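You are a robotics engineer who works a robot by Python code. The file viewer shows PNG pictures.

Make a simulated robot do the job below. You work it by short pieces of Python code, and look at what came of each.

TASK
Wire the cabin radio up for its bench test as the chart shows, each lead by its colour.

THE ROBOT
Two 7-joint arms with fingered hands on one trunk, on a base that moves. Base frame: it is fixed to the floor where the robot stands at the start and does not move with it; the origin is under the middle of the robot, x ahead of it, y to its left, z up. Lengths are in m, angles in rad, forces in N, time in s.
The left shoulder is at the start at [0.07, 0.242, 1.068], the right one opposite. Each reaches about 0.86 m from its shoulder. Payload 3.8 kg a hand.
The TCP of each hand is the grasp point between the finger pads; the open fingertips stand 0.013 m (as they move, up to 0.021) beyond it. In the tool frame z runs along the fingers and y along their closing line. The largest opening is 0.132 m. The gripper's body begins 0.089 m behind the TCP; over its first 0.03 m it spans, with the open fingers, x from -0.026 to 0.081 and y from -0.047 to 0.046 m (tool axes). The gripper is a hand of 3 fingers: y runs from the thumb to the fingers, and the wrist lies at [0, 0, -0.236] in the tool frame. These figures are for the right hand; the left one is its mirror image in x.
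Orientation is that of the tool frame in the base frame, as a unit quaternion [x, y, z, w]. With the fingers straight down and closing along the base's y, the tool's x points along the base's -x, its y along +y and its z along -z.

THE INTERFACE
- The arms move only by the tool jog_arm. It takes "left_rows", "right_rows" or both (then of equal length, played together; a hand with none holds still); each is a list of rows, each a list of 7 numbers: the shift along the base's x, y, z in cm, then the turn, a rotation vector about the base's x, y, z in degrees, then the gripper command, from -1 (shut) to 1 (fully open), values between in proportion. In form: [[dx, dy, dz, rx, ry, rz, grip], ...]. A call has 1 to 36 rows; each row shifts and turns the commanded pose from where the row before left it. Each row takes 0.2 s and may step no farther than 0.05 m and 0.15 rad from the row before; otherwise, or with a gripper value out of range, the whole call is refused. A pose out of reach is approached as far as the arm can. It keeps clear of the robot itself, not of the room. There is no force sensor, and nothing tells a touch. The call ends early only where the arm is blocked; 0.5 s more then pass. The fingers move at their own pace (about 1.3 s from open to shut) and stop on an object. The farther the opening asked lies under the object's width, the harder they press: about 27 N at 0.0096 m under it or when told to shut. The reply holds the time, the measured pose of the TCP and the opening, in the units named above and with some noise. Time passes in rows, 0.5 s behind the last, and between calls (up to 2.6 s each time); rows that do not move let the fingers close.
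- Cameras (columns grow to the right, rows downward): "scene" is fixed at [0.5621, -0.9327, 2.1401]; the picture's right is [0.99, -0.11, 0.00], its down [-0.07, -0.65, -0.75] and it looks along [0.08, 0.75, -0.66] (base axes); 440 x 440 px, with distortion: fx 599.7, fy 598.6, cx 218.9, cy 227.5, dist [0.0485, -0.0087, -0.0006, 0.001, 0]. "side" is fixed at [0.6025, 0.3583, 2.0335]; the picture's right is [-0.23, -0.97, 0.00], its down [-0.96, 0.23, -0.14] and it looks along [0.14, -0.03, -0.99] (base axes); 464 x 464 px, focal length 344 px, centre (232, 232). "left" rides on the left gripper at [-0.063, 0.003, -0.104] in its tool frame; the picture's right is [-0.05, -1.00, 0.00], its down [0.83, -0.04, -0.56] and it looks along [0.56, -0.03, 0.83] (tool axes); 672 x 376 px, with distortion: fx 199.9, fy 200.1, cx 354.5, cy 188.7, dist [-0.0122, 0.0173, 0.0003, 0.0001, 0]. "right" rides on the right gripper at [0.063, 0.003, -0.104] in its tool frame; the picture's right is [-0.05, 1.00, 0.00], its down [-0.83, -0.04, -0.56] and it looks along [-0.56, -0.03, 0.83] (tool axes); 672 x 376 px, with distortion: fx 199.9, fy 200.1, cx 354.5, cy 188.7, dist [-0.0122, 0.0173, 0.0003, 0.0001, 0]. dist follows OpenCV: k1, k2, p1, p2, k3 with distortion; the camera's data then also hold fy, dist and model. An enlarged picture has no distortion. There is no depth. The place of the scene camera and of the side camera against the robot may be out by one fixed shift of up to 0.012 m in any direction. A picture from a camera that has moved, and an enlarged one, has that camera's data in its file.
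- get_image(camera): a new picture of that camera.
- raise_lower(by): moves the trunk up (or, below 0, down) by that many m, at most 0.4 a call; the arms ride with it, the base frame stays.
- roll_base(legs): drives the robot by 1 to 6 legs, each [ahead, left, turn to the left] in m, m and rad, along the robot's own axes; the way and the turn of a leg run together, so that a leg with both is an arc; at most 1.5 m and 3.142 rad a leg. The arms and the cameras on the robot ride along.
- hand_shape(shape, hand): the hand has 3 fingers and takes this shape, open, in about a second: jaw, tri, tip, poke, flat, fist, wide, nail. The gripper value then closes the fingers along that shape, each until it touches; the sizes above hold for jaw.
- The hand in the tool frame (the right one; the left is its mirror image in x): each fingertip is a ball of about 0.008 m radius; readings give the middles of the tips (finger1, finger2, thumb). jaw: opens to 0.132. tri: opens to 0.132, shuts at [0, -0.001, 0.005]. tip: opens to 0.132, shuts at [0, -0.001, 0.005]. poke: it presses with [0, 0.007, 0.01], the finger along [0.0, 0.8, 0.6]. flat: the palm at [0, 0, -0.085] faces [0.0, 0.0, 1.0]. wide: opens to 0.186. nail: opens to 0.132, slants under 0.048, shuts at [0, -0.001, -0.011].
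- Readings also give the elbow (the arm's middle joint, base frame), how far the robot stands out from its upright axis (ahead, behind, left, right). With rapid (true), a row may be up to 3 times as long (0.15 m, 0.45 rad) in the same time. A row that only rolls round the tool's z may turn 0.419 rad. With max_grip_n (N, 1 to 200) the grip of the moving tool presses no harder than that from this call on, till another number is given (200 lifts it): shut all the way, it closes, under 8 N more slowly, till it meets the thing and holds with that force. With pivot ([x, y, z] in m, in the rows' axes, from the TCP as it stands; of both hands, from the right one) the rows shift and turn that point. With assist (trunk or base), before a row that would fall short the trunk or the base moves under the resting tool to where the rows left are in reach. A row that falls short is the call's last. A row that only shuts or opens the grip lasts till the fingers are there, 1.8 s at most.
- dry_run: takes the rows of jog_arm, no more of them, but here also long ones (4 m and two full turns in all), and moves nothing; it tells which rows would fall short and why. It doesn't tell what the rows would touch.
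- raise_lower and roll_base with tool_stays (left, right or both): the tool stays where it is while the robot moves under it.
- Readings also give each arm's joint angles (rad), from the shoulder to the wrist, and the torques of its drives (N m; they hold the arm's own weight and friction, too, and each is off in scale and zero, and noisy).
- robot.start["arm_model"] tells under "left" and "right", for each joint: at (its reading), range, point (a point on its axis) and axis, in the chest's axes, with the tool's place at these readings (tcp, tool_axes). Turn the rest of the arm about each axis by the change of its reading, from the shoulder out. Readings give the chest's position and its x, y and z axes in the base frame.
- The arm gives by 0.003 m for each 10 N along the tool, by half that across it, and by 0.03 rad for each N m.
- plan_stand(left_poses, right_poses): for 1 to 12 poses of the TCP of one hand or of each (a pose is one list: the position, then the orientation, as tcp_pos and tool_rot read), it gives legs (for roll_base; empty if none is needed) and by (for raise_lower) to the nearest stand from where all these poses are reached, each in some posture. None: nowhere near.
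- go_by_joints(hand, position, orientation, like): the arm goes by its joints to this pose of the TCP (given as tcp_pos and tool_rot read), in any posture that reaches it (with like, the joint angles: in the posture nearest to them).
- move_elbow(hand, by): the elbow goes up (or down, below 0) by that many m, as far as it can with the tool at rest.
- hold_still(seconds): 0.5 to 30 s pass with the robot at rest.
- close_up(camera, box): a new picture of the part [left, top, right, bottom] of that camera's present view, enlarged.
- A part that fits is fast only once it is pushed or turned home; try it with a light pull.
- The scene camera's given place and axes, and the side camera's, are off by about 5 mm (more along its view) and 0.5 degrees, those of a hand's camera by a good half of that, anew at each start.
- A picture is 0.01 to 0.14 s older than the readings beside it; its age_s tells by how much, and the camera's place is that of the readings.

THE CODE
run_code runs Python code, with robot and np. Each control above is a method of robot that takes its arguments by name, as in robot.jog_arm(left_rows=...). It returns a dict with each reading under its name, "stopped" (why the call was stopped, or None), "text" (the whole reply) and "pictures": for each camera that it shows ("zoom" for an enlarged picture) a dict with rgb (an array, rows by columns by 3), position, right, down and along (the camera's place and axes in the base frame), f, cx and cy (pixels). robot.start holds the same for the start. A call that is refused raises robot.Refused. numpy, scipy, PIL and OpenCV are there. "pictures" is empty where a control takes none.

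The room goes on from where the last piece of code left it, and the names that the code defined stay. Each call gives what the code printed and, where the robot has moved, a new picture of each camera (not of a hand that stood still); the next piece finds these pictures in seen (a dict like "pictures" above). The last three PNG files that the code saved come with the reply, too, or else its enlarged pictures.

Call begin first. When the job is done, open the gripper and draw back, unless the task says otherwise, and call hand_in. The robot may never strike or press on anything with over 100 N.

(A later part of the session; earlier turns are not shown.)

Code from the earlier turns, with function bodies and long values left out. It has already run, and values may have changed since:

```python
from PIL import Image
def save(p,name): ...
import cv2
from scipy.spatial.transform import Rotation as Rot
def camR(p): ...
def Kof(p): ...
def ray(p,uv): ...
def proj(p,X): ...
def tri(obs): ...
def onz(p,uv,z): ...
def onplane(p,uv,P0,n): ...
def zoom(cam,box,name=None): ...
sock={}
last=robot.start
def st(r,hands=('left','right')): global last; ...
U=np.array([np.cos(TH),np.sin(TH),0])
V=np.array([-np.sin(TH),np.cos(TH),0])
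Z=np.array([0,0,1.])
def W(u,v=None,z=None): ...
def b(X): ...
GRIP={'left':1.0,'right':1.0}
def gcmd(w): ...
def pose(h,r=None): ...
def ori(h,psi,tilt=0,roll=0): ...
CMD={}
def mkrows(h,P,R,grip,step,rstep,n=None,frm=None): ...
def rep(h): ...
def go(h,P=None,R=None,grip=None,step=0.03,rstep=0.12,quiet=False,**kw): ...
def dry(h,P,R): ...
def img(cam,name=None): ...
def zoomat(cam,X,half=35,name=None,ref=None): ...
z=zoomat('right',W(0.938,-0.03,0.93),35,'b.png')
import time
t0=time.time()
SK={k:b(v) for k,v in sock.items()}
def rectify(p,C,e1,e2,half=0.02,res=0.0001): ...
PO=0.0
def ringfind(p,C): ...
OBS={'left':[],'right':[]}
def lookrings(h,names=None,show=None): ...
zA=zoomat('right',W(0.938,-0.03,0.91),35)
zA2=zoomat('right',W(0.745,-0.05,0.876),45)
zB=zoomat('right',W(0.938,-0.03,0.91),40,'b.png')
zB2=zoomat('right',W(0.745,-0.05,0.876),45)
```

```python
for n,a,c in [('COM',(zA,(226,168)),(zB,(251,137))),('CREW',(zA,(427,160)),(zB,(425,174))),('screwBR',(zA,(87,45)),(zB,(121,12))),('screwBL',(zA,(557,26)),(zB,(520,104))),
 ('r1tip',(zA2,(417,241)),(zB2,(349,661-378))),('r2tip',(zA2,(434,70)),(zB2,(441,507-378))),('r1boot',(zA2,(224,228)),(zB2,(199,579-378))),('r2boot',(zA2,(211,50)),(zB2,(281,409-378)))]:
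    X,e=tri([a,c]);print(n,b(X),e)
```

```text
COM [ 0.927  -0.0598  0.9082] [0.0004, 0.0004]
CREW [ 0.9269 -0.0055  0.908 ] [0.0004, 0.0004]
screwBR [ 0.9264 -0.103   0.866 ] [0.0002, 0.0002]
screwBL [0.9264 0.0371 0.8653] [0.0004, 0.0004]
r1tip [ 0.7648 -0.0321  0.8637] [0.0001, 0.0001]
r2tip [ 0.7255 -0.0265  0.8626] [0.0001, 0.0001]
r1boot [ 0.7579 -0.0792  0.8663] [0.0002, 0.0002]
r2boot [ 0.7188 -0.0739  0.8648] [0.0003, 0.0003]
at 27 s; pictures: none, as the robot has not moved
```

```python
for k in SK: SK[k]=np.array([0.927,SK[k][1]-0.004,0.908])
lookrings('right')
for (u,v,z,psi,t,ro) in [(0.86,-0.04,0.93,0,10,0),(0.85,-0.16,0.93,-20,10,0),(0.80,-0.2,0.93,15,35,0),(0.84,0.0,0.95,-30,20,0),(0.86,0.14,0.93,0,10,0),(0.80,0.2,0.93,0,35,0),(0.86,0.25,0.93,0,10,0),(0.84,0.2,0.95,30,10,15)]:
    go('right',W(u,v,z),ori('right',psi,t,ro))
    lookrings('right',show='a.png')
```

```text
J1 [0.927  0.2806 0.9067] 0.93 | CREW [ 0.927  -0.006   0.9077] 0.95 | COM [ 0.927  -0.0602  0.9079] 0.96 | OUT [ 0.927  -0.2568  0.9087] 0.9 | 28V [0.927  0.4097 0.9063] 0.9 | 
right at [ 0.8607 -0.0396  0.9289] w=0.1306 q=[1.635, 0.738, -1.36, 1.03, 1.536, -1.34, -0.934] err=[ 0.7415  0.439  -1.1   ] mm rot=[ 0.2049 -0.0112 -0.051 ]
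J3 [0.927  0.171  0.9066] 0.95 | CREW [ 0.927  -0.0058  0.907 ] 0.96 | COM [ 0.927  -0.0597  0.9071] 0.96 | OUT [ 0.927  -0.255   0.9075] 0.97 | 
right at [ 0.8511 -0.1594  0.9292] w=0.1306 q=[1.576, 0.944, -1.363, 1.082, 1.538, -1.337, -0.747] err=[ 1.0584  0.6045 -0.8   ] mm rot=[ 0.1575 -0.1573  0.2169]
CREW [ 0.927  -0.0083  0.908 ] 0.96 | IN [ 0.927  -0.2042  0.9087] 0.97 | OUT [ 0.927  -0.2579  0.9089] 0.97 | 
right at [ 0.7996 -0.1991  0.929 ] w=0.1306 q=[1.333, 1.443, -1.328, 1.74, 1.351, -0.723, -1.096] err=[-0.3521  0.9276 -1.    ] mm rot=[ 0.1972 -0.0592  0.0901]
J1 [0.927  0.2745 0.9071] 0.96 | J2 [0.927  0.2208 0.9073] 0.96 | J3 [0.927  0.1671 0.9075] 0.96 | COM [ 0.927  -0.0621  0.9083] 0.97 | IN [ 0.927  -0.2034  0.9089] 0.97 | OUT [ 0.927  -0.2569  0.9091] 0.97 | 
right at [ 0.8385 -0.0008  0.9482] w=0.1306 q=[1.651, 0.707, -1.325, 1.293, 1.253, -1.466, -0.096] err=[-1.5244 -0.7701 -1.8   ] mm rot=[-0.0977 -0.0034 -0.2207]
J4 [0.927  0.1162 0.9085] 0.96 | CREW [ 0.927  -0.0063  0.9087] 0.97 | COM [ 0.927  -0.0602  0.9088] 0.96 | IN [ 0.927  -0.2021  0.909 ] 0.96 | 
right at [0.8601 0.1391 0.9274] w=0.1306 q=[1.73, 0.248, -1.269, 0.607, 1.426, -1.4, -0.866] err=[ 0.1348 -0.91   -2.6   ] mm rot=[ 0.1837 -0.018   0.1921]
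J3 [0.927  0.1734 0.9087] 0.97 | J4 [0.927  0.1198 0.9088] 0.96 | COM [ 0.927  -0.0555  0.9092] 0.97 | 
right at [0.7982 0.2    0.9298] w=0.1306 q=[1.719, 0.408, -1.457, 1.445, 0.956, -1.306, -0.051] err=[-1.805   0.0364 -0.2   ] mm rot=[ 0.1054 -0.2361  0.0347]
J1 [0.927  0.2815 0.9097] 0.98 | J2 [0.927  0.2279 0.9098] 0.97 | J3 [0.927  0.1744 0.9099] 0.97 | J4 [0.927  0.1209 0.91  ] 0.97 | COM [ 0.927  -0.0543  0.9104] 0.97 | 14V [0.927  0.4616 0.9094] 0.95 | 
right at [0.8449 0.2397 0.9289] w=0.1306 q=[1.82, -0.065, -1.269, 0.286, 1.375, -1.318, -0.846] err=[-15.1072 -10.2687  -1.1   ] mm rot=[ 0.0542 -5.3643  0.2684]
t: 37.6
left_tcp_pos: [0.3516, 0.5263, 1.3346]
left_tool_rot: [-0.148, 0.989, 0.0, 0.0]
left_width: 0.1316
left_shape: jaw
left_fingertips: [[-0.012, 0.074, 0.0048], [0.0124, 0.0741, 0.0058], [0.0001, -0.0755, 0.0035]]
left_joint angles: [0.206, 2.566, 0.656, 1.587, -0.473, 1.906, -0.929]
left_joint torques: [7.1, 3.66, 1.53, -5.81, -0.04, -0.05, 0.03]
left_elbow: [0.0928, 0.6054, 1.4499]
right_tc
Traceback (most recent call last):
  File "code12", line 5, in <module>
    go('right',W(u,v,z),ori('right',psi,t,ro))
    ~~^^^^^^^^^^^^^^^^^^^^^^^^^^^^^^^^^^^^^^^^
  File "code8", line 38, in go
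    print(r['text'][:400]); CMD.pop(h); raise RuntimeError('short')
                                        ^^^^^^^^^^^^^^^^^^^^^^^^^^^
RuntimeError: short
at 38 s; pictures: scene, right, side, a.png
```

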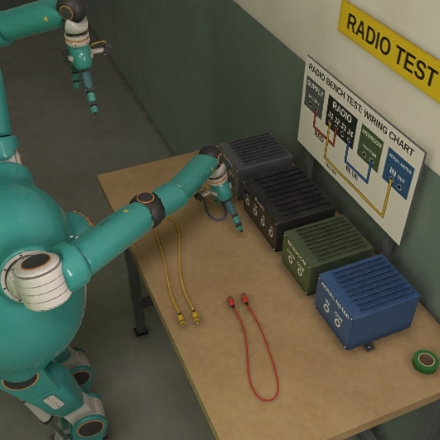

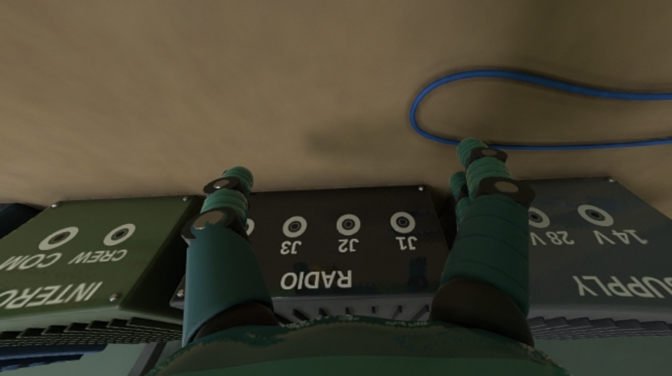

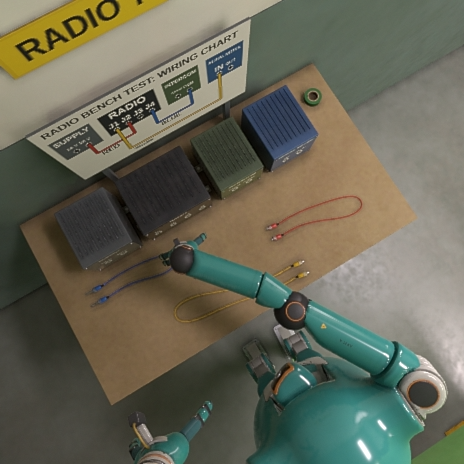

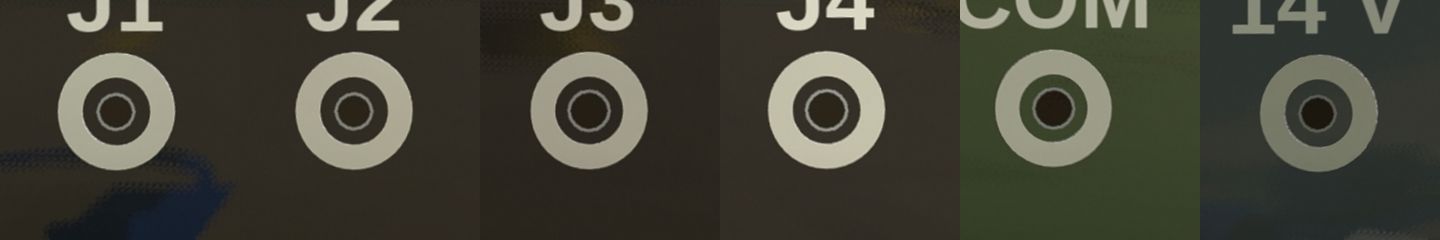

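```python
lookrings('right')
from scipy.optimize import least_squares
CAL={'left':np.zeros(6),'right':np.zeros(6)}
def fit(verbose=True):
    ks=sorted({o['k'] for h in OBS for o in OBS[h]})
    def unpack(x): return {'right':x[:6],'left':x[6:12]},{k:x[12+3*i:15+3*i] for i,k in enumerate(ks)}
    def res(x):
        c,S_=unpack(x);out=[]
        for h in OBS:
            for o in OBS[h]:
                R=Rot.from_rotvec(c[h][3:]).as_matrix()@o['R']; pos=o['pos']+o['R'].T@c[h][:3]
                v=R@(W(S_[o['k']])-pos)
                d=np.array([(o['uv'][0]-o['cx'])/o['f'],(o['uv'][1]-o['cy'])/o['f'],1]);d/=np.linalg.norm(d)
                out+=list((v-(v@d)*d)/0.0004)
            out+=list(c[h][:3]/0.003)+list(c[h][3:]/0.005)
        for k in ks: out+=list((S_[k]-SK[k])/0.02)
        return np.array(out)
    x0=np.concatenate([CAL['right'],CAL['left']]+[SK[k] for k in ks])
    s=least_squares(res,x0,loss='soft_l1'); c,S_=unpack(s.x)
    cov=np.linalg.inv(s.jac.T@s.jac);sd=np.sqrt(np.diag(cov))
    print('rms',np.sqrt(np.mean(res(s.x)**2))*0.4,'mm')
    for h,o in (('right',0),('left',6)): print(h,c[h][:3]*1000,np.degrees(c[h][3:]),'sd',sd[o:o+3]*1000,np.degrees(sd[o+3:o+6]))
    for i,k in enumerate(ks): print(k,S_[k],sd[12+3*i:15+3*i]*1000)
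    return c,S_
c,S_=fit()
```

```text
J1 [0.927  0.283  0.9101] 0.96 | J2 [0.927  0.2298 0.9101] 0.97 | J3 [0.927  0.1765 0.9102] 0.97 | CREW [0.927  0.0022 0.9105] 0.97 | COM [ 0.927  -0.051   0.9106] 0.97 | 14V [0.927  0.4623 0.9098] 0.95 | 
rms 0.2688968287784272 mm
right [ 0.2092  0.7834 -5.5828] [ 0.1155  0.02   -0.3501] sd [0.7261 0.7983 0.4731] [0.1226 0.0625 0.039 ]
left [0. 0. 0.] [ 0. -0. -0.] sd [3. 3. 3.] [0.2865 0.2865 0.2865]
14V [0.9299 0.4691 0.9121] [2.0373 2.4829 1.0812]
28V [0.928  0.4098 0.9131] [ 6.4856 17.9384  6.6664]
COM [ 0.9272 -0.0602  0.9107] [0.391  0.7385 0.8314]
CREW [ 0.9276 -0.0053  0.9109] [0.5028 0.6986 0.8326]
IN [ 0.9262 -0.2043  0.9111] [0.6111 0.7264 0.8765]
J1 [0.9288 0.2839 0.9115] [0.7168 0.8021 0.7718]
J2 [0.9286 0.2291 0.9115] [0.7417 0.8143 0.8048]
J3 [0.928  0.1742 0.9112] [0.6395 0.7314 0.7579]
J4 [0.9271 0.1193 0.9113] [0.8905 0.6551 0.8151]
OUT [ 0.9265 -0.2592  0.9107] [0.722  0.8586 0.8228]
at 38 s; pictures: 133_zoom.png, 134_zoom.png, 135_zoom.png
```

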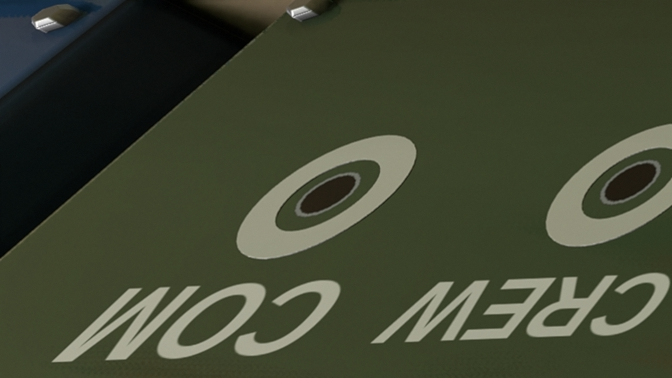

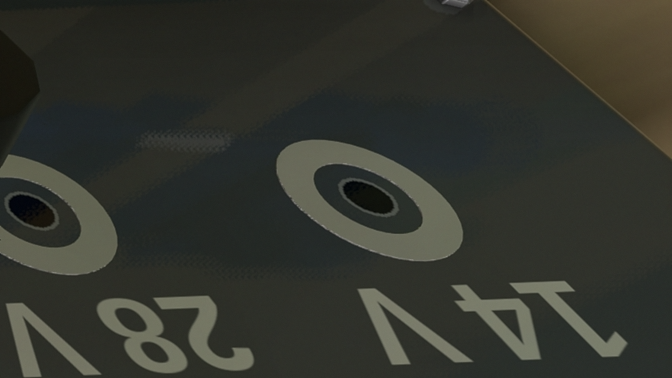

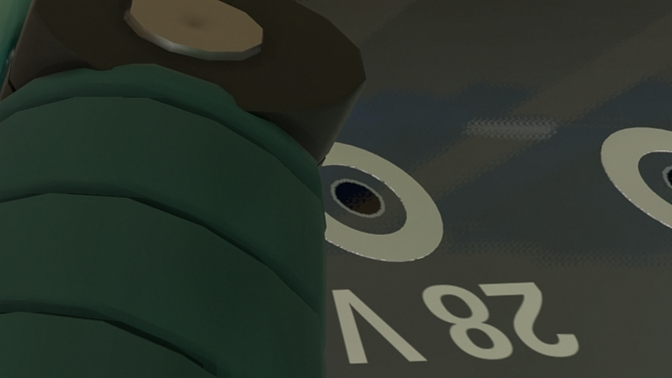

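```python
for k in S_: SK[k]=S_[k]
SK['28V']=np.array([0.929,0.414,0.9118])
CAL['right']=c['right']
go('right',W(0.70,-0.12,1.05),ori('right',0,10))
r=st(robot.roll_base(legs=[[0.06,0,0.004]]));CMD.clear();print(r['robot x, y, heading'],r['stopped'])
P=W(0.72,0.42,1.10);R=ori('left',0,10)
r=st(robot.go_by_joints(hand='left',position=[float(x) for x in P],orientation=[float(x) for x in Rot.from_matrix(R).as_quat()],like=last['right_joint angles']))
rep('left');rep('right')
```

```text
right at [ 0.7014 -0.1206  1.0524] w=0.1306 q=[1.606, 1.328, -1.112, 1.857, 1.641, -1.569, -0.675] err=[ 1.3989 -0.5963  2.4   ] mm rot=[ 0.0187 -0.3392  0.1776]
[0.2183, 0.2251, 0.303] None
left at [0.7211 0.42   1.0992] w=0.1316 q=[1.599, 1.414, -0.97, 1.96, 1.738, -1.688, -0.623]
right at [ 0.763  -0.1205  1.0525] w=0.1306 q=[1.6, 1.321, -1.117, 1.848, 1.639, -1.569, -0.677]
at 48 s; pictures: scene, right, left, side
```

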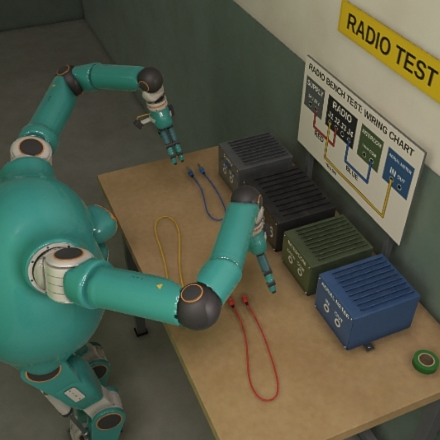

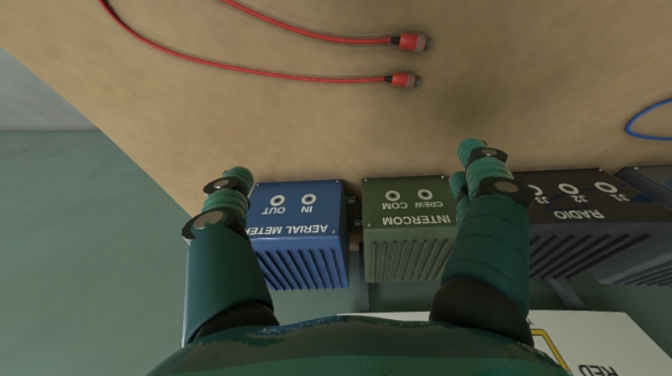

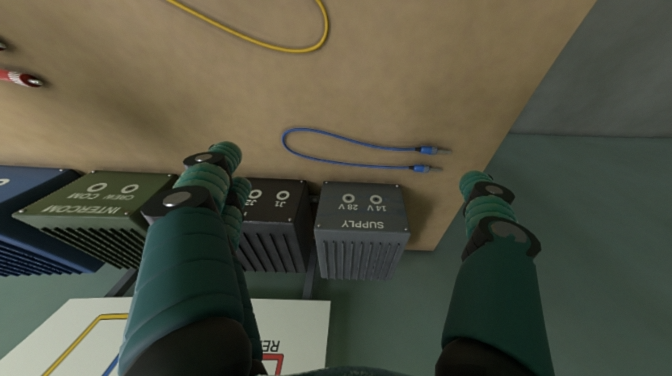

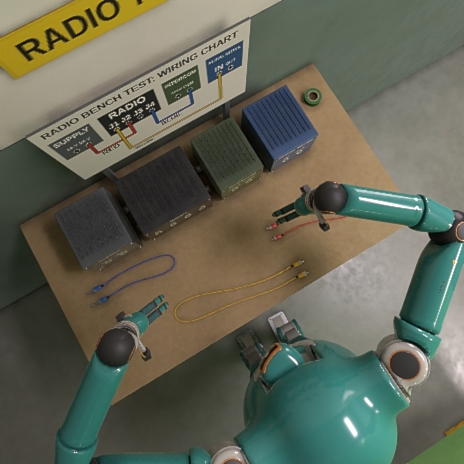

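```python
lookrings('left')
for (u,v,z,psi,t,ro) in [(0.86,0.43,0.93,0,10,0),(0.82,0.36,0.95,35,15,0),(0.82,0.45,0.95,-35,15,0),(0.84,0.40,0.93,0,50,0),(0.84,0.36,0.96,0,15,-20),(0.84,0.26,0.96,0,15,20),(0.87,0.24,0.925,0,10,0),(0.80,0.28,0.93,-50,45,0),(0.83,0.16,0.93,0,30,0)]:
    go('left',W(u,v,z),ori('left',psi,t,ro))
    lookrings('left',show='a.png')
go('left',W(0.72,0.50,1.05),ori('left',0,10))
c,S_=fit()
```

```text
J1 [0.9288 0.2884 0.9167] 0.94 | J2 [0.9286 0.2339 0.9168] 0.91 | CREW [0.9276 0.0007 0.9171] 0.95 | COM [ 0.9272 -0.0533  0.9173] 0.96 | 14V [0.9299 0.4731 0.9162] 0.91 | 28V [0.929  0.4181 0.9169] 0.92 | 
left at [0.8585 0.4306 0.931 ] w=0.1316 q=[1.431, 1.084, -1.155, 1.438, 1.443, -1.407, -0.892] err=[-1.4909  0.5694  1.    ] mm rot=[0.1912 0.0964 0.3065]
J2 [0.9286 0.2311 0.9152] 0.93 | 14V [0.9299 0.4711 0.9151] 0.88 | 28V [0.929  0.4159 0.9155] 0.91 | 
left at [0.8185 0.3606 0.9504] w=0.1316 q=[1.517, 0.991, -1.199, 1.679, 1.309, -1.58, 0.054] err=[-1.495   0.5586  0.4   ] mm rot=[0.374  0.0621 0.0029]
J2 [0.9286 0.2305 0.9143] 0.93 | 14V [0.9299 0.4712 0.915 ] 0.88 | 28V [0.929  0.4155 0.9152] 0.89 | 
left at [0.8185 0.4509 0.9506] w=0.1316 q=[1.342, 1.302, -1.101, 1.641, 1.59, -1.267, -1.531] err=[-1.5454  0.8528  0.6   ] mm rot=[-0.0884 -0.0806  0.2064]
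J1 [0.9288 0.2868 0.9152] 0.93 | J2 [0.9286 0.2318 0.9152] 0.93 | J3 [0.928  0.1777 0.9153] 0.91 | 14V [0.9299 0.4718 0.915 ] 0.89 | 28V [0.929  0.417  0.9154] 0.91 | 
left at [0.8393 0.3982 0.9321] w=0.1316 q=[1.073, 1.237, -1.066, 2.1, 0.49, -1.134, -0.209] err=[-0.6987 -1.7506  2.1   ] mm rot=[0.0312 0.0315 0.4204]
J3 [0.928  0.1747 0.9131] 0.9 | J4 [0.9271 0.1202 0.9131] 0.91 | 14V [0.9299 0.4729 0.9136] 0.86 | 28V [0.929  0.4169 0.9136] 0.87 | 
left at [0.8386 0.3597 0.9608] w=0.1316 q=[1.293, 1.162, -0.974, 1.635, 1.583, -1.197, -0.794] err=[-1.4293 -0.3158  0.8   ] mm rot=[ 0.0646 -0.0869  0.0228]
J1 [0.9288 0.2869 0.9155] 0.92 | J2 [0.9286 0.2319 0.9154] 0.93 | CREW [ 0.9276 -0.0016  0.9151] 0.94 | COM [ 0.9272 -0.0553  0.9152] 0.95 | 28V [0.929  0.4173 0.916 ] 0.89 | 
left at [0.8389 0.2608 0.9616] w=0.1316 q=[1.688, 0.628, -1.337, 1.443, 1.222, -1.716, -0.461] err=[-1.1442  0.8229  1.6   ] mm rot=[ 0.1871 -0.2284  0.3268]
J1 [0.9288 0.2862 0.9147] 0.89 | J2 [0.9286 0.2306 0.9146] 0.9 | J3 [0.928  0.1755 0.9148] 0.85 | 28V [0.929  0.4171 0.915 ] 0.84 | 
left at [0.87   0.2399 0.9252] w=0.1316 q=[1.56, 0.644, -1.189, 1.264, 1.339, -1.482, -0.625] err=[ 0.0021 -0.1119  0.2   ] mm rot=[0.3041 0.079  0.3164]
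J1 [0.9288 0.2856 0.916 ] 0.9 | J2 [0.9286 0.2303 0.9159] 0.91 | J3 [0.928  0.1753 0.916 ] 0.92 | 14V [0.9299 0.4731 0.9164] 0.86 | 28V [0.929  0.4164 0.9167] 0.89 | 
left at [0.7991 0.2812 0.9312] w=0.1316 q=[1.157, 1.237, -1.096, 1.99, 1.246, -0.665, -1.339] err=[-0.8525  1.2068  1.2   ] mm rot=[ 0.0858 -0.2602  0.4076]
J1 [0.9288 0.2863 0.9138] 0.82 | J2 [0.9286 0.2313 0.914 ] 0.91 | J3 [0.928  0.1765 0.9143] 0.92 | J4 [0.9271 0.1223 0.9147] 0.93 | CREW [ 0.9276 -0.0037  0.9149] 0.93 | COM [ 0.9272 -0.0578  0.9152] 0.93 | IN [ 0.9262 -0.2     0.9157] 0.93 | OUT [ 0.9265 -0.2557  0.9158] 0.92 | 
left at [0.8289 0.16   0.9309] w=0.1316 q=[1.45, 0.557, -1.131, 1.677, 0.848, -1.555, -0.204] err=[-1.1369 -0.0405  0.9   ] mm rot=[ 0.0359 -0.1596  0.4979]
J2 [0.9286 0.2325 0.9147] 0.9 | J3 [0.928  0.1771 0.9148] 0.91 | J4 [0.9271 0.1219 0.915 ] 0.92 | 14V [0.9299 0.476  0.9146] 0.87 | 28V [0.929  0.4192 0.9147] 0.88 | 
left at [0.7189 0.4976 1.051 ] w=0.1316 q=[1.21, 1.539, -0.703, 1.957, 1.649, -1.635, -0.82] err=[-1.0801 -2.3506  1.    ] mm rot=[ 0.0361 -0.2263  0.1792]
rms 0.3648517991930338 mm
right [ 2.7715  0.751  -6.464 ] [ 0.328   0.125  -0.3316] sd [0.4412 0.5183 0.312 ] [0.102  0.0428 0.0345]
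left [ 1.724  -0.9302  2.734 ] [-0.1895  0.3236 -0.0809] sd [0.3923 0.4399 0.2985] [0.0554 0.0458 0.0396]
14V [0.9303 0.4719 0.9125] [0.3919 0.4358 0.4714]
28V [0.9299 0.4169 0.9125] [0.3532 0.3771 0.4456]
COM [ 0.9268 -0.0581  0.9123] [0.2965 0.4369 0.4367]
CREW [ 0.9274 -0.0033  0.9124] [0.3301 0.3893 0.4223]
IN [ 0.9264 -0.2022  0.9126] [0.492  0.496  0.5631]
J1 [0.9291 0.2865 0.9125] [0.3379 0.3818 0.407 ]
J2 [0.9286 0.2316 0.9126] [0.3315 0.3713 0.407 ]
J3 [0.9282 0.1765 0.9123] [0.3116 0.3767 0.4169]
J4 [0.9278 0.1213 0.9122] [0.4394 0.4137 0.4605]
OUT [ 0.9258 -0.257   0.9122] [0.511  0.531  0.5562]
at 68 s; pictures: scene, left, side, a.png
```

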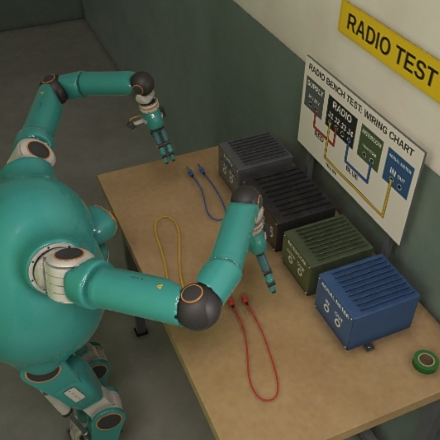

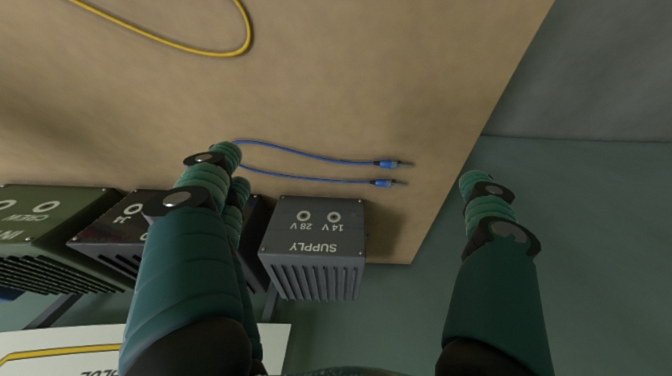

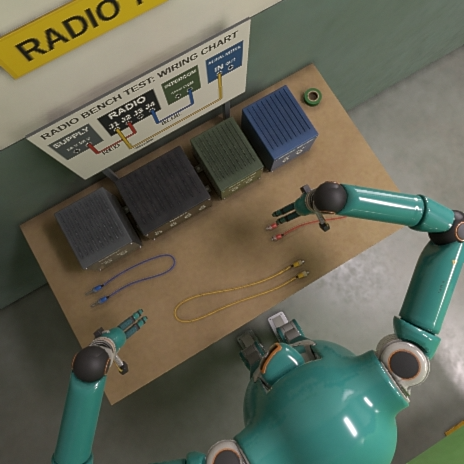

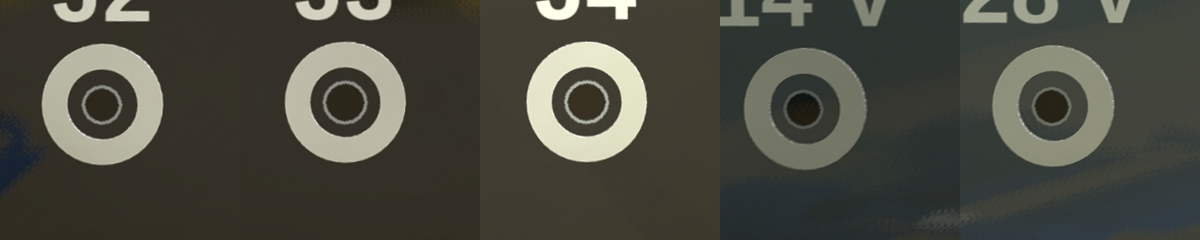

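```python
for k in S_: SK[k]=S_[k]
CAL.update(c)
for (u,v,z,psi,t,ro) in [(0.82,-0.10,0.95,45,15,0),(0.84,-0.06,0.93,0,50,0),(0.84,-0.06,0.96,0,15,-20),(0.84,0.1,0.96,0,15,20),(0.87,0.14,0.925,0,10,0),(0.80,0.08,0.93,50,45,0),(0.82,0.1,0.95,-35,15,0)]:
    go('right',W(u,v,z),ori('right',psi,t,ro),quiet=True)
    lookrings('right',show='a.png')
c,S_=fit()
for k in S_: SK[k]=S_[k]
CAL.update(c)
def cal(p,h):
    if h not in CAL or p.get('cal'): return p
    q=dict(p);R0=camR(p);R=Rot.from_rotvec(CAL[h][3:]).as_matrix()@R0
    q['position']=np.array(p['position'])+R0.T@CAL[h][:3];q['right'],q['down'],q['along']=R;q['cal']=True;q['tp']=pose(h)
    return q
def cz(h,X,half=40,name=None):
    return cal(zoomat(h,X,half,name,ref=cal(img(h),h)),h)
go('right',W(0.765,-0.05,0.93),ori('right',82,10),grip=gcmd(0.05))
z1=cz('right',W(0.762,-0.055,0.868),45,'a.png')
```

```text
J3 [0.9282 0.1747 0.9082] 0.92 | J4 [0.9278 0.1195 0.9087] 0.94 | CREW [ 0.9274 -0.0044  0.9093] 0.96 | COM [ 0.9268 -0.0589  0.9099] 0.96 | IN [ 0.9264 -0.2004  0.9107] 0.97 | 
J3 [0.9282 0.1688 0.9094] 0.97 | J4 [0.9278 0.115  0.9097] 0.97 | CREW [ 0.9274 -0.0068  0.91  ] 0.97 | COM [ 0.9268 -0.0602  0.9103] 0.97 | OUT [ 0.9258 -0.2536  0.911 ] 0.96 | 
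J4 [0.9278 0.1152 0.9084] 0.95 | CREW [ 0.9274 -0.0081  0.9092] 0.96 | COM [ 0.9268 -0.062   0.9098] 0.97 | IN [ 0.9264 -0.2033  0.9107] 0.96 | 
J2 [0.9286 0.2285 0.9087] 0.93 | J3 [0.9282 0.1739 0.9092] 0.96 | J4 [0.9278 0.1197 0.9096] 0.96 | 14V [0.9303 0.47   0.9069] 0.91 | 28V [0.9299 0.4141 0.9074] 0.9 | 
J3 [0.9282 0.1739 0.9092] 0.97 | J4 [0.9278 0.1204 0.9096] 0.97 | COM [ 0.9268 -0.0523  0.911 ] 0.95 | 
J1 [0.9291 0.2839 0.9088] 0.96 | J2 [0.9286 0.2294 0.9091] 0.97 | J3 [0.9282 0.1753 0.9093] 0.96 | J4 [0.9278 0.1215 0.9095] 0.97 | CREW [ 0.9274 -0.0002  0.9099] 0.97 | 14V [0.9303 0.4678 0.908 ] 0.93 | 28V [0.9299 0.4127 0.9083] 0.94 | 
J2 [0.9286 0.2275 0.9079] 0.94 | J4 [0.9278 0.1186 0.9087] 0.96 | CREW [ 0.9274 -0.0042  0.9092] 0.96 | COM [ 0.9268 -0.0574  0.9098] 0.97 | 
rms 0.40309028899708865 mm
right [ 1.6126  0.4984 -6.2087] [ 0.2782  0.1087 -0.3165] sd [0.3088 0.3541 0.2278] [0.0551 0.037  0.0273]
left [ 1.0987 -1.2652  2.8281] [-0.2048  0.3128 -0.0819] sd [0.3699 0.3776 0.2647] [0.0524 0.0437 0.0362]
14V [0.9302 0.4713 0.9122] [0.3259 0.3862 0.3691]
28V [0.9298 0.4164 0.9121] [0.3043 0.3557 0.3586]
COM [ 0.927  -0.0591  0.9118] [0.2476 0.2979 0.3549]
CREW [ 0.9273 -0.0042  0.9119] [0.2743 0.2769 0.3491]
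IN [ 0.926  -0.2034  0.9121] [0.3855 0.355  0.4482]
J1 [0.9292 0.2857 0.9119] [0.2976 0.3268 0.3438]
J2 [0.9288 0.2307 0.912 ] [0.2722 0.284  0.3235]
J3 [0.9282 0.1756 0.9118] [0.2481 0.2869 0.3284]
J4 [0.9278 0.1206 0.9118] [0.2817 0.285  0.3588]
OUT [ 0.9257 -0.258   0.9115] [0.5183 0.4798 0.4445]
right at [ 0.7652 -0.0513  0.9321] w=0.0506 q=[1.258, 1.063, -0.927, 1.73, 1.541, -1.511, -2.115] err=[ 0.1978 -1.2725  2.1   ] mm rot=[ 0.4285 -0.3938  0.3294]
at 86 s; pictures: scene, right, side, a.png
```

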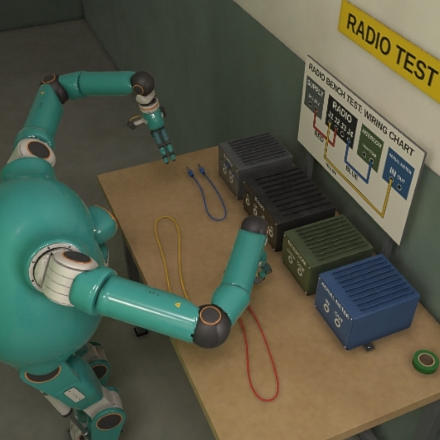

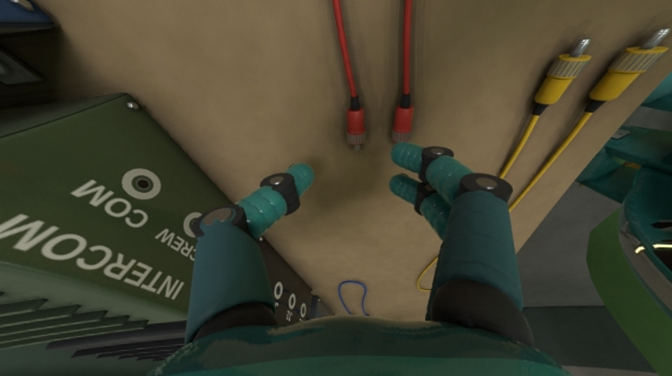

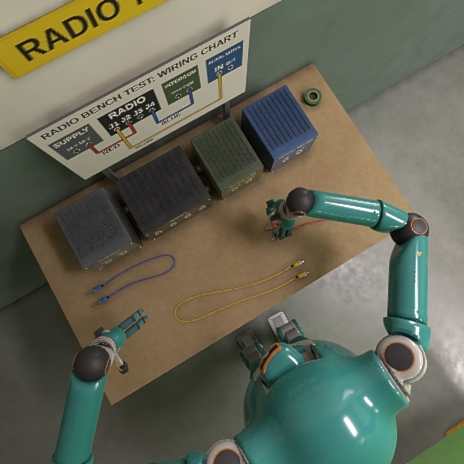

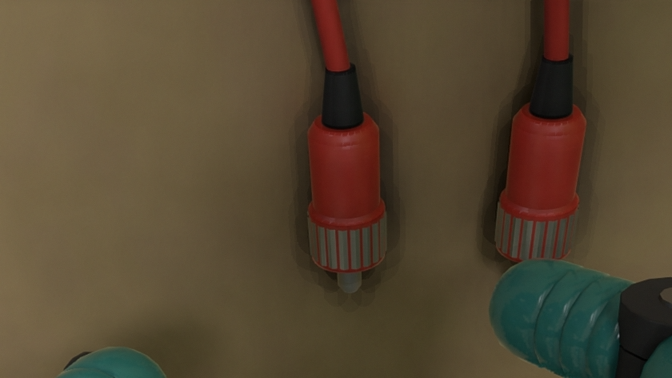

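```python
zA2c=cal(zA2,'right');zB2c=cal(zB2,'right')
T1,e=tri([(zA2c,(417,241)),(zB2c,(349,661-378)),(z1,(350,285))]);print(b(T1),e)
B1,e=tri([(zA2c,(224,228)),(zB2c,(199,579-378)),(z1,(340,72))]);print(b(B1),e)
d=(T1-B1);print(np.linalg.norm(d),b(d/np.linalg.norm(d)))
d/=np.linalg.norm(d)
def along(p,uv,P0,d):
    o,v=ray(p,uv);A=np.array([d,-v]).T;s=np.linalg.lstsq(A,o-P0,rcond=None)[0]
    return round(s[0],4),round(float(np.linalg.norm(P0+s[0]*d-o-s[1]*v)),4)
for uv in [(381,271),(383,204),(338,270),(341,202),(333,261),(333,204),(264,256),(266,203),(224,241),(225,215),(400,251),(400,229)]: print(uv,along(zA2c,uv,T1,d))
print(b(tri([(cal(zA,'right'),(87,45)),(cal(zB,'right'),(121,12))])[0]))
zBc=cal(zB,'right');zAc=cal(zA,'right')
print('panel bottom',b(onplane(zAc,(320,19),W(0.927,0,0),U)),b(onplane(zBc,(320,50),W(0.927,0,0),U)))
```

```text
[ 0.7636 -0.0303  0.8659] [0.0004, 0.0007, 0.0004]
[ 0.7563 -0.0779  0.8689] [0.0007, 0.0006, 0.0007]
0.04823498664784142 [ 0.1507  0.9867 -0.0618]
(381, 271) (np.float64(-0.0093), 0.0078)
(383, 204) (np.float64(-0.0095), 0.0085)
(338, 270) (np.float64(-0.0203), 0.0081)
(341, 202) (np.float64(-0.02), 0.0083)
(333, 261) (np.float64(-0.0216), 0.006)
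(333, 204) (np.float64(-0.022), 0.0077)
(264, 256) (np.float64(-0.039), 0.0057)
(266, 203) (np.float64(-0.0385), 0.007)
(224, 241) (np.float64(-0.0488), 0.0026)
(225, 215) (np.float64(-0.0485), 0.0035)
(400, 251) (np.float64(-0.0046), 0.0026)
(400, 229) (np.float64(-0.0049), 0.0028)
[ 0.9255 -0.1028  0.8704]
panel bottom [ 0.927  -0.0323  0.8631] [ 0.927  -0.0344  0.8645]
at 86 s; pictures: none, as the robot has not moved
```

```python
go('right',W(0.76,-0.06,0.90),ori('right',81.5,8),grip=gcmd(0.028))
go('left',W(0.70,0.30,1.0),ori('left',-50,25))
go('left',W(0.72,0.10,0.905),ori('left',-80,45))
zl=cz('left',W(0.76,-0.05,0.89),45,'a.png')
z1=cz('right',W(0.762,-0.055,0.868),45,'b.png')
print(last['right_fingertips'])
```

```text
right at [ 0.7579 -0.0603  0.9016] w=0.0338 q=[1.216, 1.058, -0.958, 1.74, 1.485, -1.487, -2.1] err=[-2.0555 -0.3096  1.6   ] mm rot=[0.3856 0.0136 0.0265]
left at [0.6986 0.2996 1.0006] w=0.1316 q=[1.164, 1.241, -0.747, 2.232, 1.457, -1.346, -1.21] err=[-1.3784 -0.4138  0.6   ] mm rot=[ 0.0626 -0.213   0.0576]
left at [0.7187 0.0995 0.9048] w=0.1316 q=[1.073, 0.735, -0.944, 1.887, 1.292, -0.944, -1.773] err=[-1.319  -0.5067 -0.2   ] mm rot=[ 0.1356 -0.2784  0.058 ]
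[[0.0125, 0.0224, 0.0056], [-0.012, 0.0219, 0.0045], [0.0005, -0.0228, 0.0044]]
at 91 s; pictures: scene, right, left, side, a.png, b.png
```

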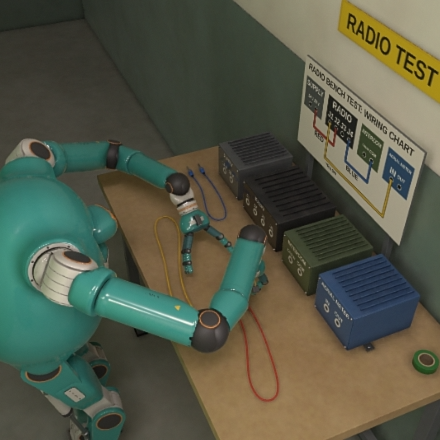

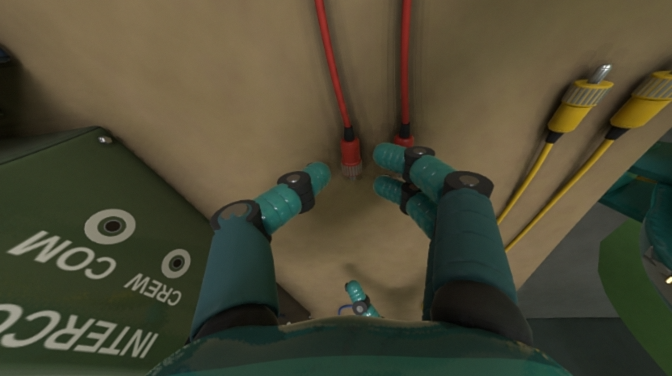

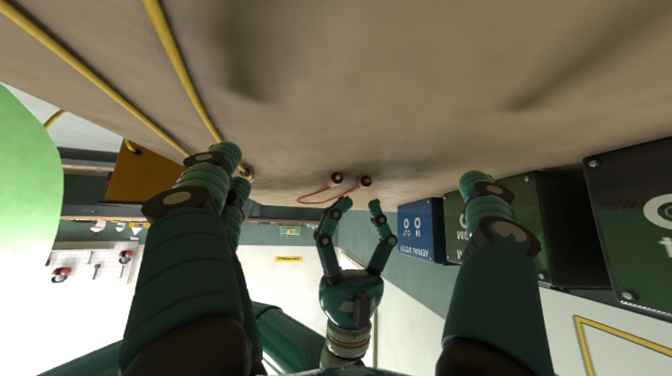

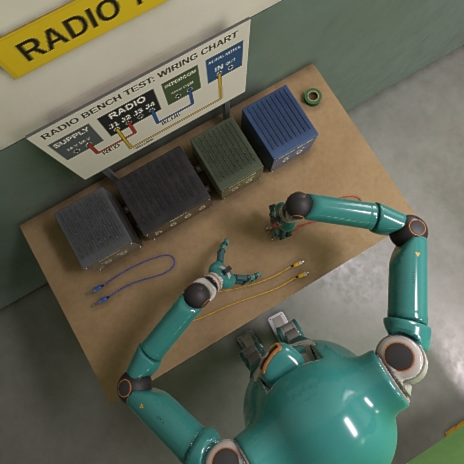

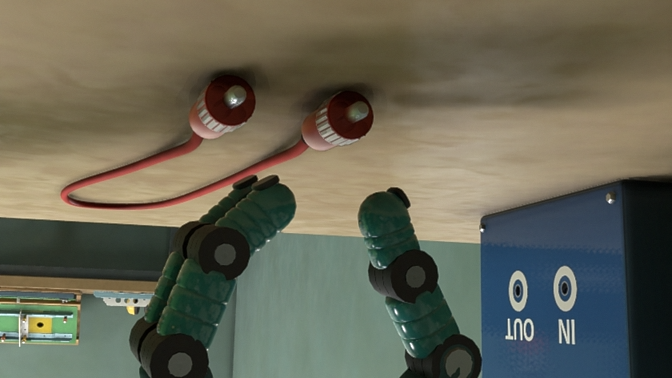

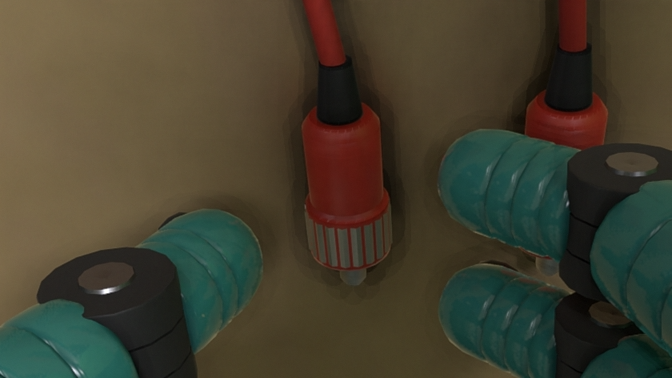

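```python
PIN={'short':(0.0095,0.0027),'long':(0.029,0.003)}
def plugmodel(kind):
    L,r=PIN[kind]
    return [(0,r*0.6),(0.0015,r),(L,r),(L,0.0081),(L+0.011,0.0081),(L+0.0125,0.0068),(L+0.0295,0.0068),(L+0.030,0.004),(L+0.039,0.003)]
def overlay(p,T,d,kind='short',col=(0,255,255),im=None):
    im=p['rgb'].copy() if im is None else im
    e1=np.cross(d,Z);e1/=np.linalg.norm(e1);e2=np.cross(d,e1);a=np.linspace(0,2*np.pi,40)
    for s,r in plugmodel(kind):
        uv=proj(p,T-d*s+r*(np.outer(np.cos(a),e1)+np.outer(np.sin(a),e2)))
        cv2.polylines(im,[np.round(uv*16).astype(np.int32)],True,col,1,cv2.LINE_AA,4)
    return im
def stack(ims,name): Image.fromarray(np.concatenate(ims,0)).save(name)
T1,e=tri([(zA2c,(417,241)),(zB2c,(349,661-378)),(z1,(355,277)),(zl,(363,108))]);print(b(T1),e)
B1,e=tri([(zA2c,(224,228)),(zB2c,(199,579-378)),(z1,(334,65))]);print(b(B1),e)
d=(T1-B1)/np.linalg.norm(T1-B1);print(b(d))
stack([overlay(p,T1,d) for p in (zA2c,z1,zl)],'a.png')
```

```text
[ 0.7634 -0.0308  0.8663] [0.0002, 0.001, 0.0013, 0.0005]
[ 0.7566 -0.0783  0.8672] [0.0005, 0.0012, 0.0008]
[ 0.1411  0.9898 -0.0177]
at 91 s; pictures: a.png
```

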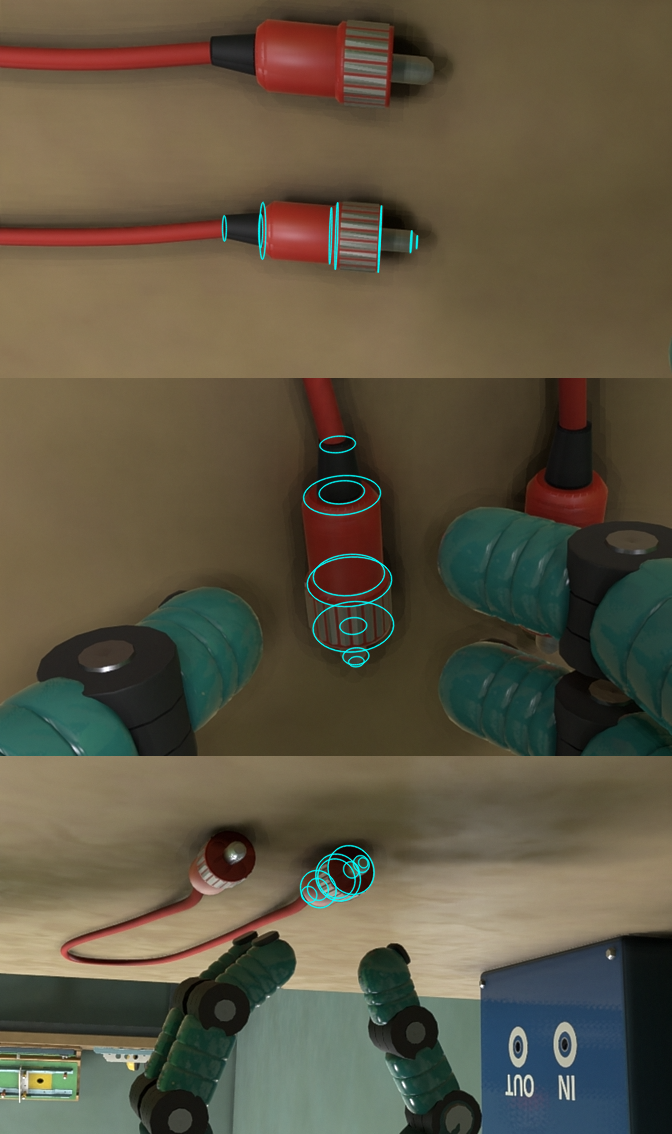

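```python
def fine(h,P,R,tol=0.0003,rtol=0.2,n=4,step=0.01,quiet=False,**kw):
    p,Rm=pose(h)
    if h in CMD and np.linalg.norm(P-p)<0.03 and Rot.from_matrix(R@Rm.T).magnitude()<0.1:
        pass
    else: go(h,P,R,step=max(step,0.02),quiet=True,**kw)
    for i in range(n):
        p,Rm=pose(h);e=P-p;er=Rot.from_matrix(R@Rm.T).as_rotvec()
        if np.linalg.norm(e)<tol and np.degrees(np.linalg.norm(er))<rtol: break
        go(h,CMD[h][0]+e,Rot.from_rotvec(er).as_matrix()@CMD[h][1],step=step,quiet=True,**kw)
    p,Rm=pose(h)
    if not quiet: print(h,'fine',i,b(p),'res mm',b(p-P)*1000,'deg',np.degrees(b(Rot.from_matrix(Rm@R.T).as_rotvec())),'lead',b(CMD[h][0]-p)*1000)
def psi_of(d): e=b(d);return np.degrees(np.arctan2(e[1],e[0]))
def grasp_pose(h,T,d,kind='short',s=0.0205,tilt=6,zb=0.8688):
    R=ori(h,psi_of(d),tilt)
    M=T-d*(PIN[kind][0]+s);M[2]=zb
    return M-R@np.array([0,-0.0005,0.0047]),R
P,R=grasp_pose('right',T1,d)
go('right',P+Z*0.02,R,grip=gcmd(0.024),quiet=True)
fine('right',P+Z*0.018,R)
print(last['right_fingertips'],last['right_width'])
fine('right',P,R,step=0.006)
zl=cz('left',W(0.76,-0.05,0.88),35,'a.png')
z1=cz('right',W(0.762,-0.055,0.868),45,'b.png')
print(last['right_fingertips'],last['right_joint torques'])
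```

```text
right fine 3 [ 0.7581 -0.061   0.8903] res mm [-0.4276 -0.1061 -1.1743] deg [-0.1389  0.0424 -0.2907] lead [1.5407 0.2996 0.0713]
[[0.0118, 0.0196, 0.0058], [-0.0121, 0.0202, 0.0066], [0.0003, -0.021, 0.0041]] 0.0227
right fine 3 [ 0.7579 -0.0606  0.8747] res mm [-0.7188  0.3003  1.2257] deg [-0.2967  0.0783 -0.29  ] lead [ 3.2063 -0.4152 -6.4317]
[[0.0117, 0.0205, 0.0048], [-0.0121, 0.0202, 0.0066], [0.0003, -0.021, 0.0041]] [10.08, 4.39, 3.16, -0.5, -0.9, 0.8, -0.03]
at 96 s; pictures: scene, right, side, a.png, b.png
```

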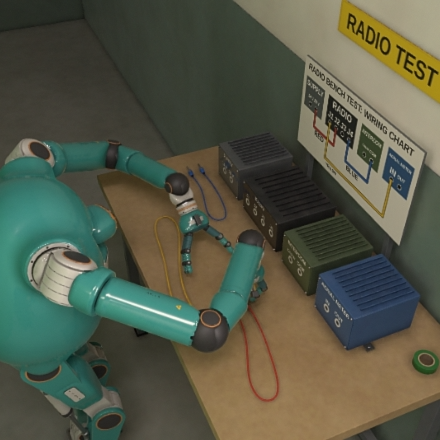

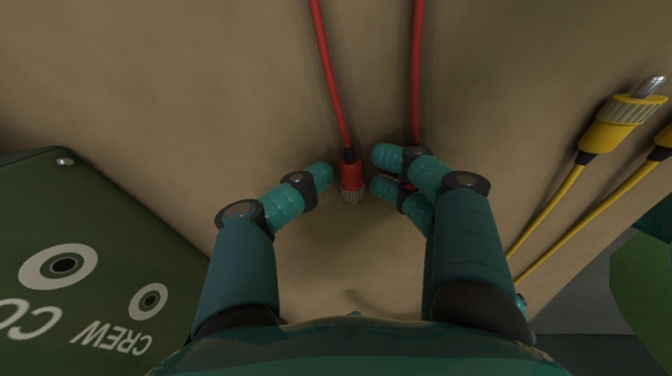

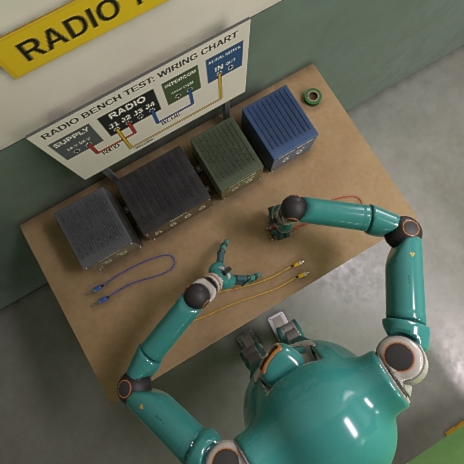

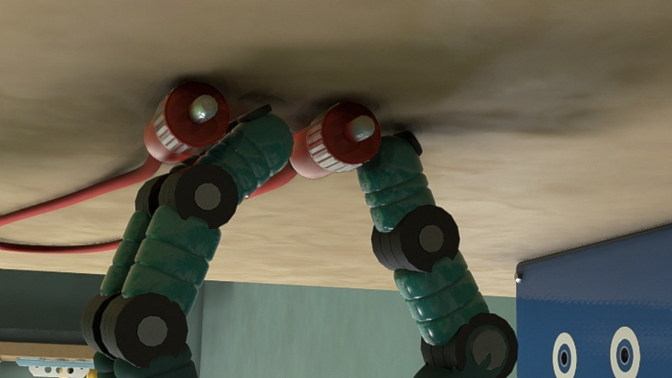

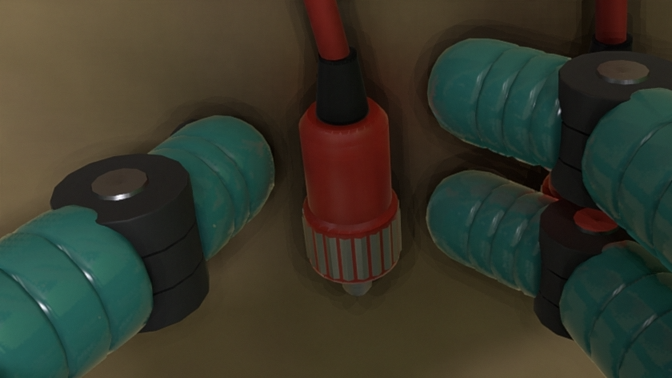

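```python
def tips(h):
    p,R=pose(h);return p+np.array(last[h+'_fingertips'])@R.T
def drawtips(p,h,im):
    for X in tips(h):
        uv=proj(p,X);dist=(X-p['position'])@p['along']
        cv2.circle(im,tuple(int(x) for x in np.round(uv)),int(round(0.008*p['f']/dist)),(255,255,0),1,cv2.LINE_AA)
    return im
go('right',CMD['right'][0]+Z*0.006-U*0.002)
zl=cz('left',W(0.76,-0.05,0.88),35); z1=cz('right',W(0.762,-0.055,0.868),45)
stack([drawtips(p,'right',overlay(p,T1,d)) for p in (z1,zl)],'a.png')
print(b(tips('right')),(T1-tips('right'))@d,last['right_joint torques'])
```

```text
right at [ 0.7581 -0.0619  0.876 ] w=0.0224 q=[1.197, 1.019, -0.998, 1.714, 1.426, -1.48, -2.096] err=[-0.9949 -0.9097  1.7317] mm rot=[ 0.1566 -0.0653 -0.2641]
[[ 0.7372 -0.0702  0.8706]
 [ 0.74   -0.0464  0.8706]
 [ 0.7789 -0.0649  0.8719]] [0.0427 0.0188 0.0316] [13.34, 6.73, 6.38, 0.88, -0.3, 0.03, 0.06]
at 97 s; pictures: scene, side, a.png
```

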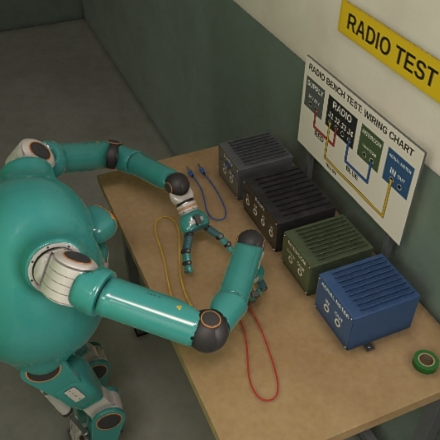

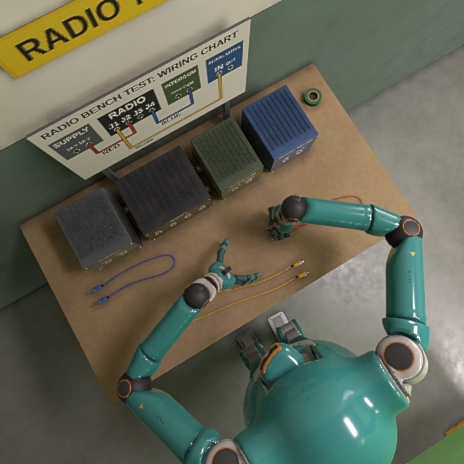

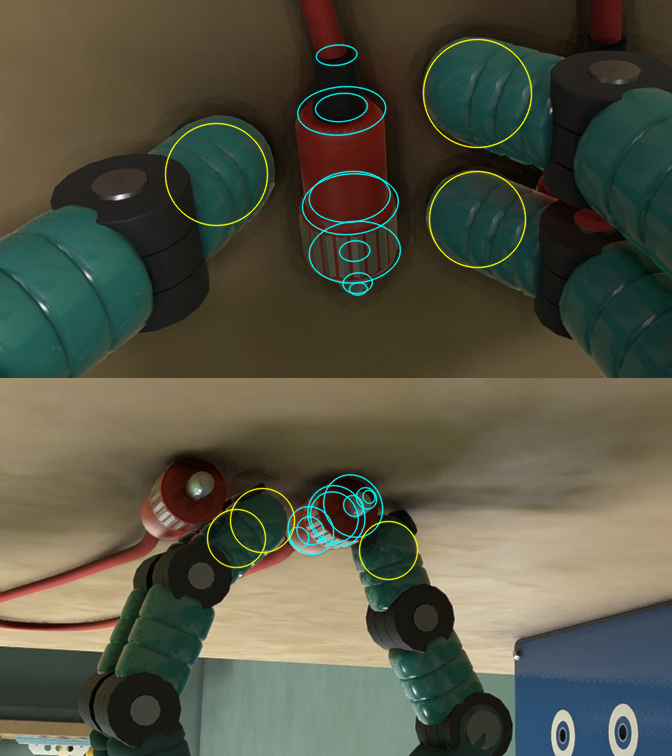

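```python
go('right',CMD['right'][0]+d*0.002+U*0.001)
go('right',grip=gcmd(0.0185));print(last['right_fingertips'])
go('right',CMD['right'][0]-Z*0.002)
print(b(tips('right')),(T1-tips('right'))@d,last['right_joint torques'])
go('right',grip=-1,max_grip_n=15)
robot.hold_still(seconds=0.5)
print(last['right_fingertips'])
zl=cz('left',W(0.76,-0.05,0.88),35); z1=cz('right',W(0.762,-0.055,0.868),45)
stack([drawtips(p,'right',overlay(p,T1,d)) for p in (z1,zl)],'a.png')
```

```text
right at [ 0.7599 -0.059   0.8766] w=0.022 q=[1.201, 1.012, -1.0, 1.709, 1.426, -1.484, -2.103] err=[-0.4264 -0.0128  2.3671] mm rot=[0.0897 0.0075 0.2241]
right at [ 0.7602 -0.0586  0.8758] w=0.0175 q=[1.199, 1.012, -1.0, 1.71, 1.424, -1.48, -2.101] err=[-0.1807  0.434   1.5671] mm rot=[ 0.2474 -0.0284  0.2236]
[[0.0119, 0.0138, 0.0044], [-0.0124, 0.0147, 0.0039], [-0.0003, -0.0142, 0.0018]]
right at [ 0.7603 -0.0585  0.876 ] w=0.018 q=[1.199, 1.011, -1.0, 1.707, 1.422, -1.48, -2.103] err=[-0.0553  0.4993  3.7671] mm rot=[0.0928 0.0025 0.3115]
[[ 0.7429 -0.0672  0.8698]
 [ 0.7439 -0.0442  0.8718]
 [ 0.7775 -0.0599  0.872 ]] [0.039  0.0161 0.0269] [12.9, 5.13, 5.21, 0.43, -0.1, 0.13, 0.1]
right at [ 0.7578 -0.0589  0.8754] w=0.0127 q=[1.201, 1.011, -1.0, 1.707, 1.428, -1.485, -2.101] err=[-2.5796  0.1419  3.1671] mm rot=[0.0678 0.2573 0.3241]
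[[0.0118, 0.0125, 0.0049], [-0.0122, 0.0133, 0.0051], [0.0002, -0.015, 0.0042]]
at 100 s; pictures: scene, right, side, a.png
```

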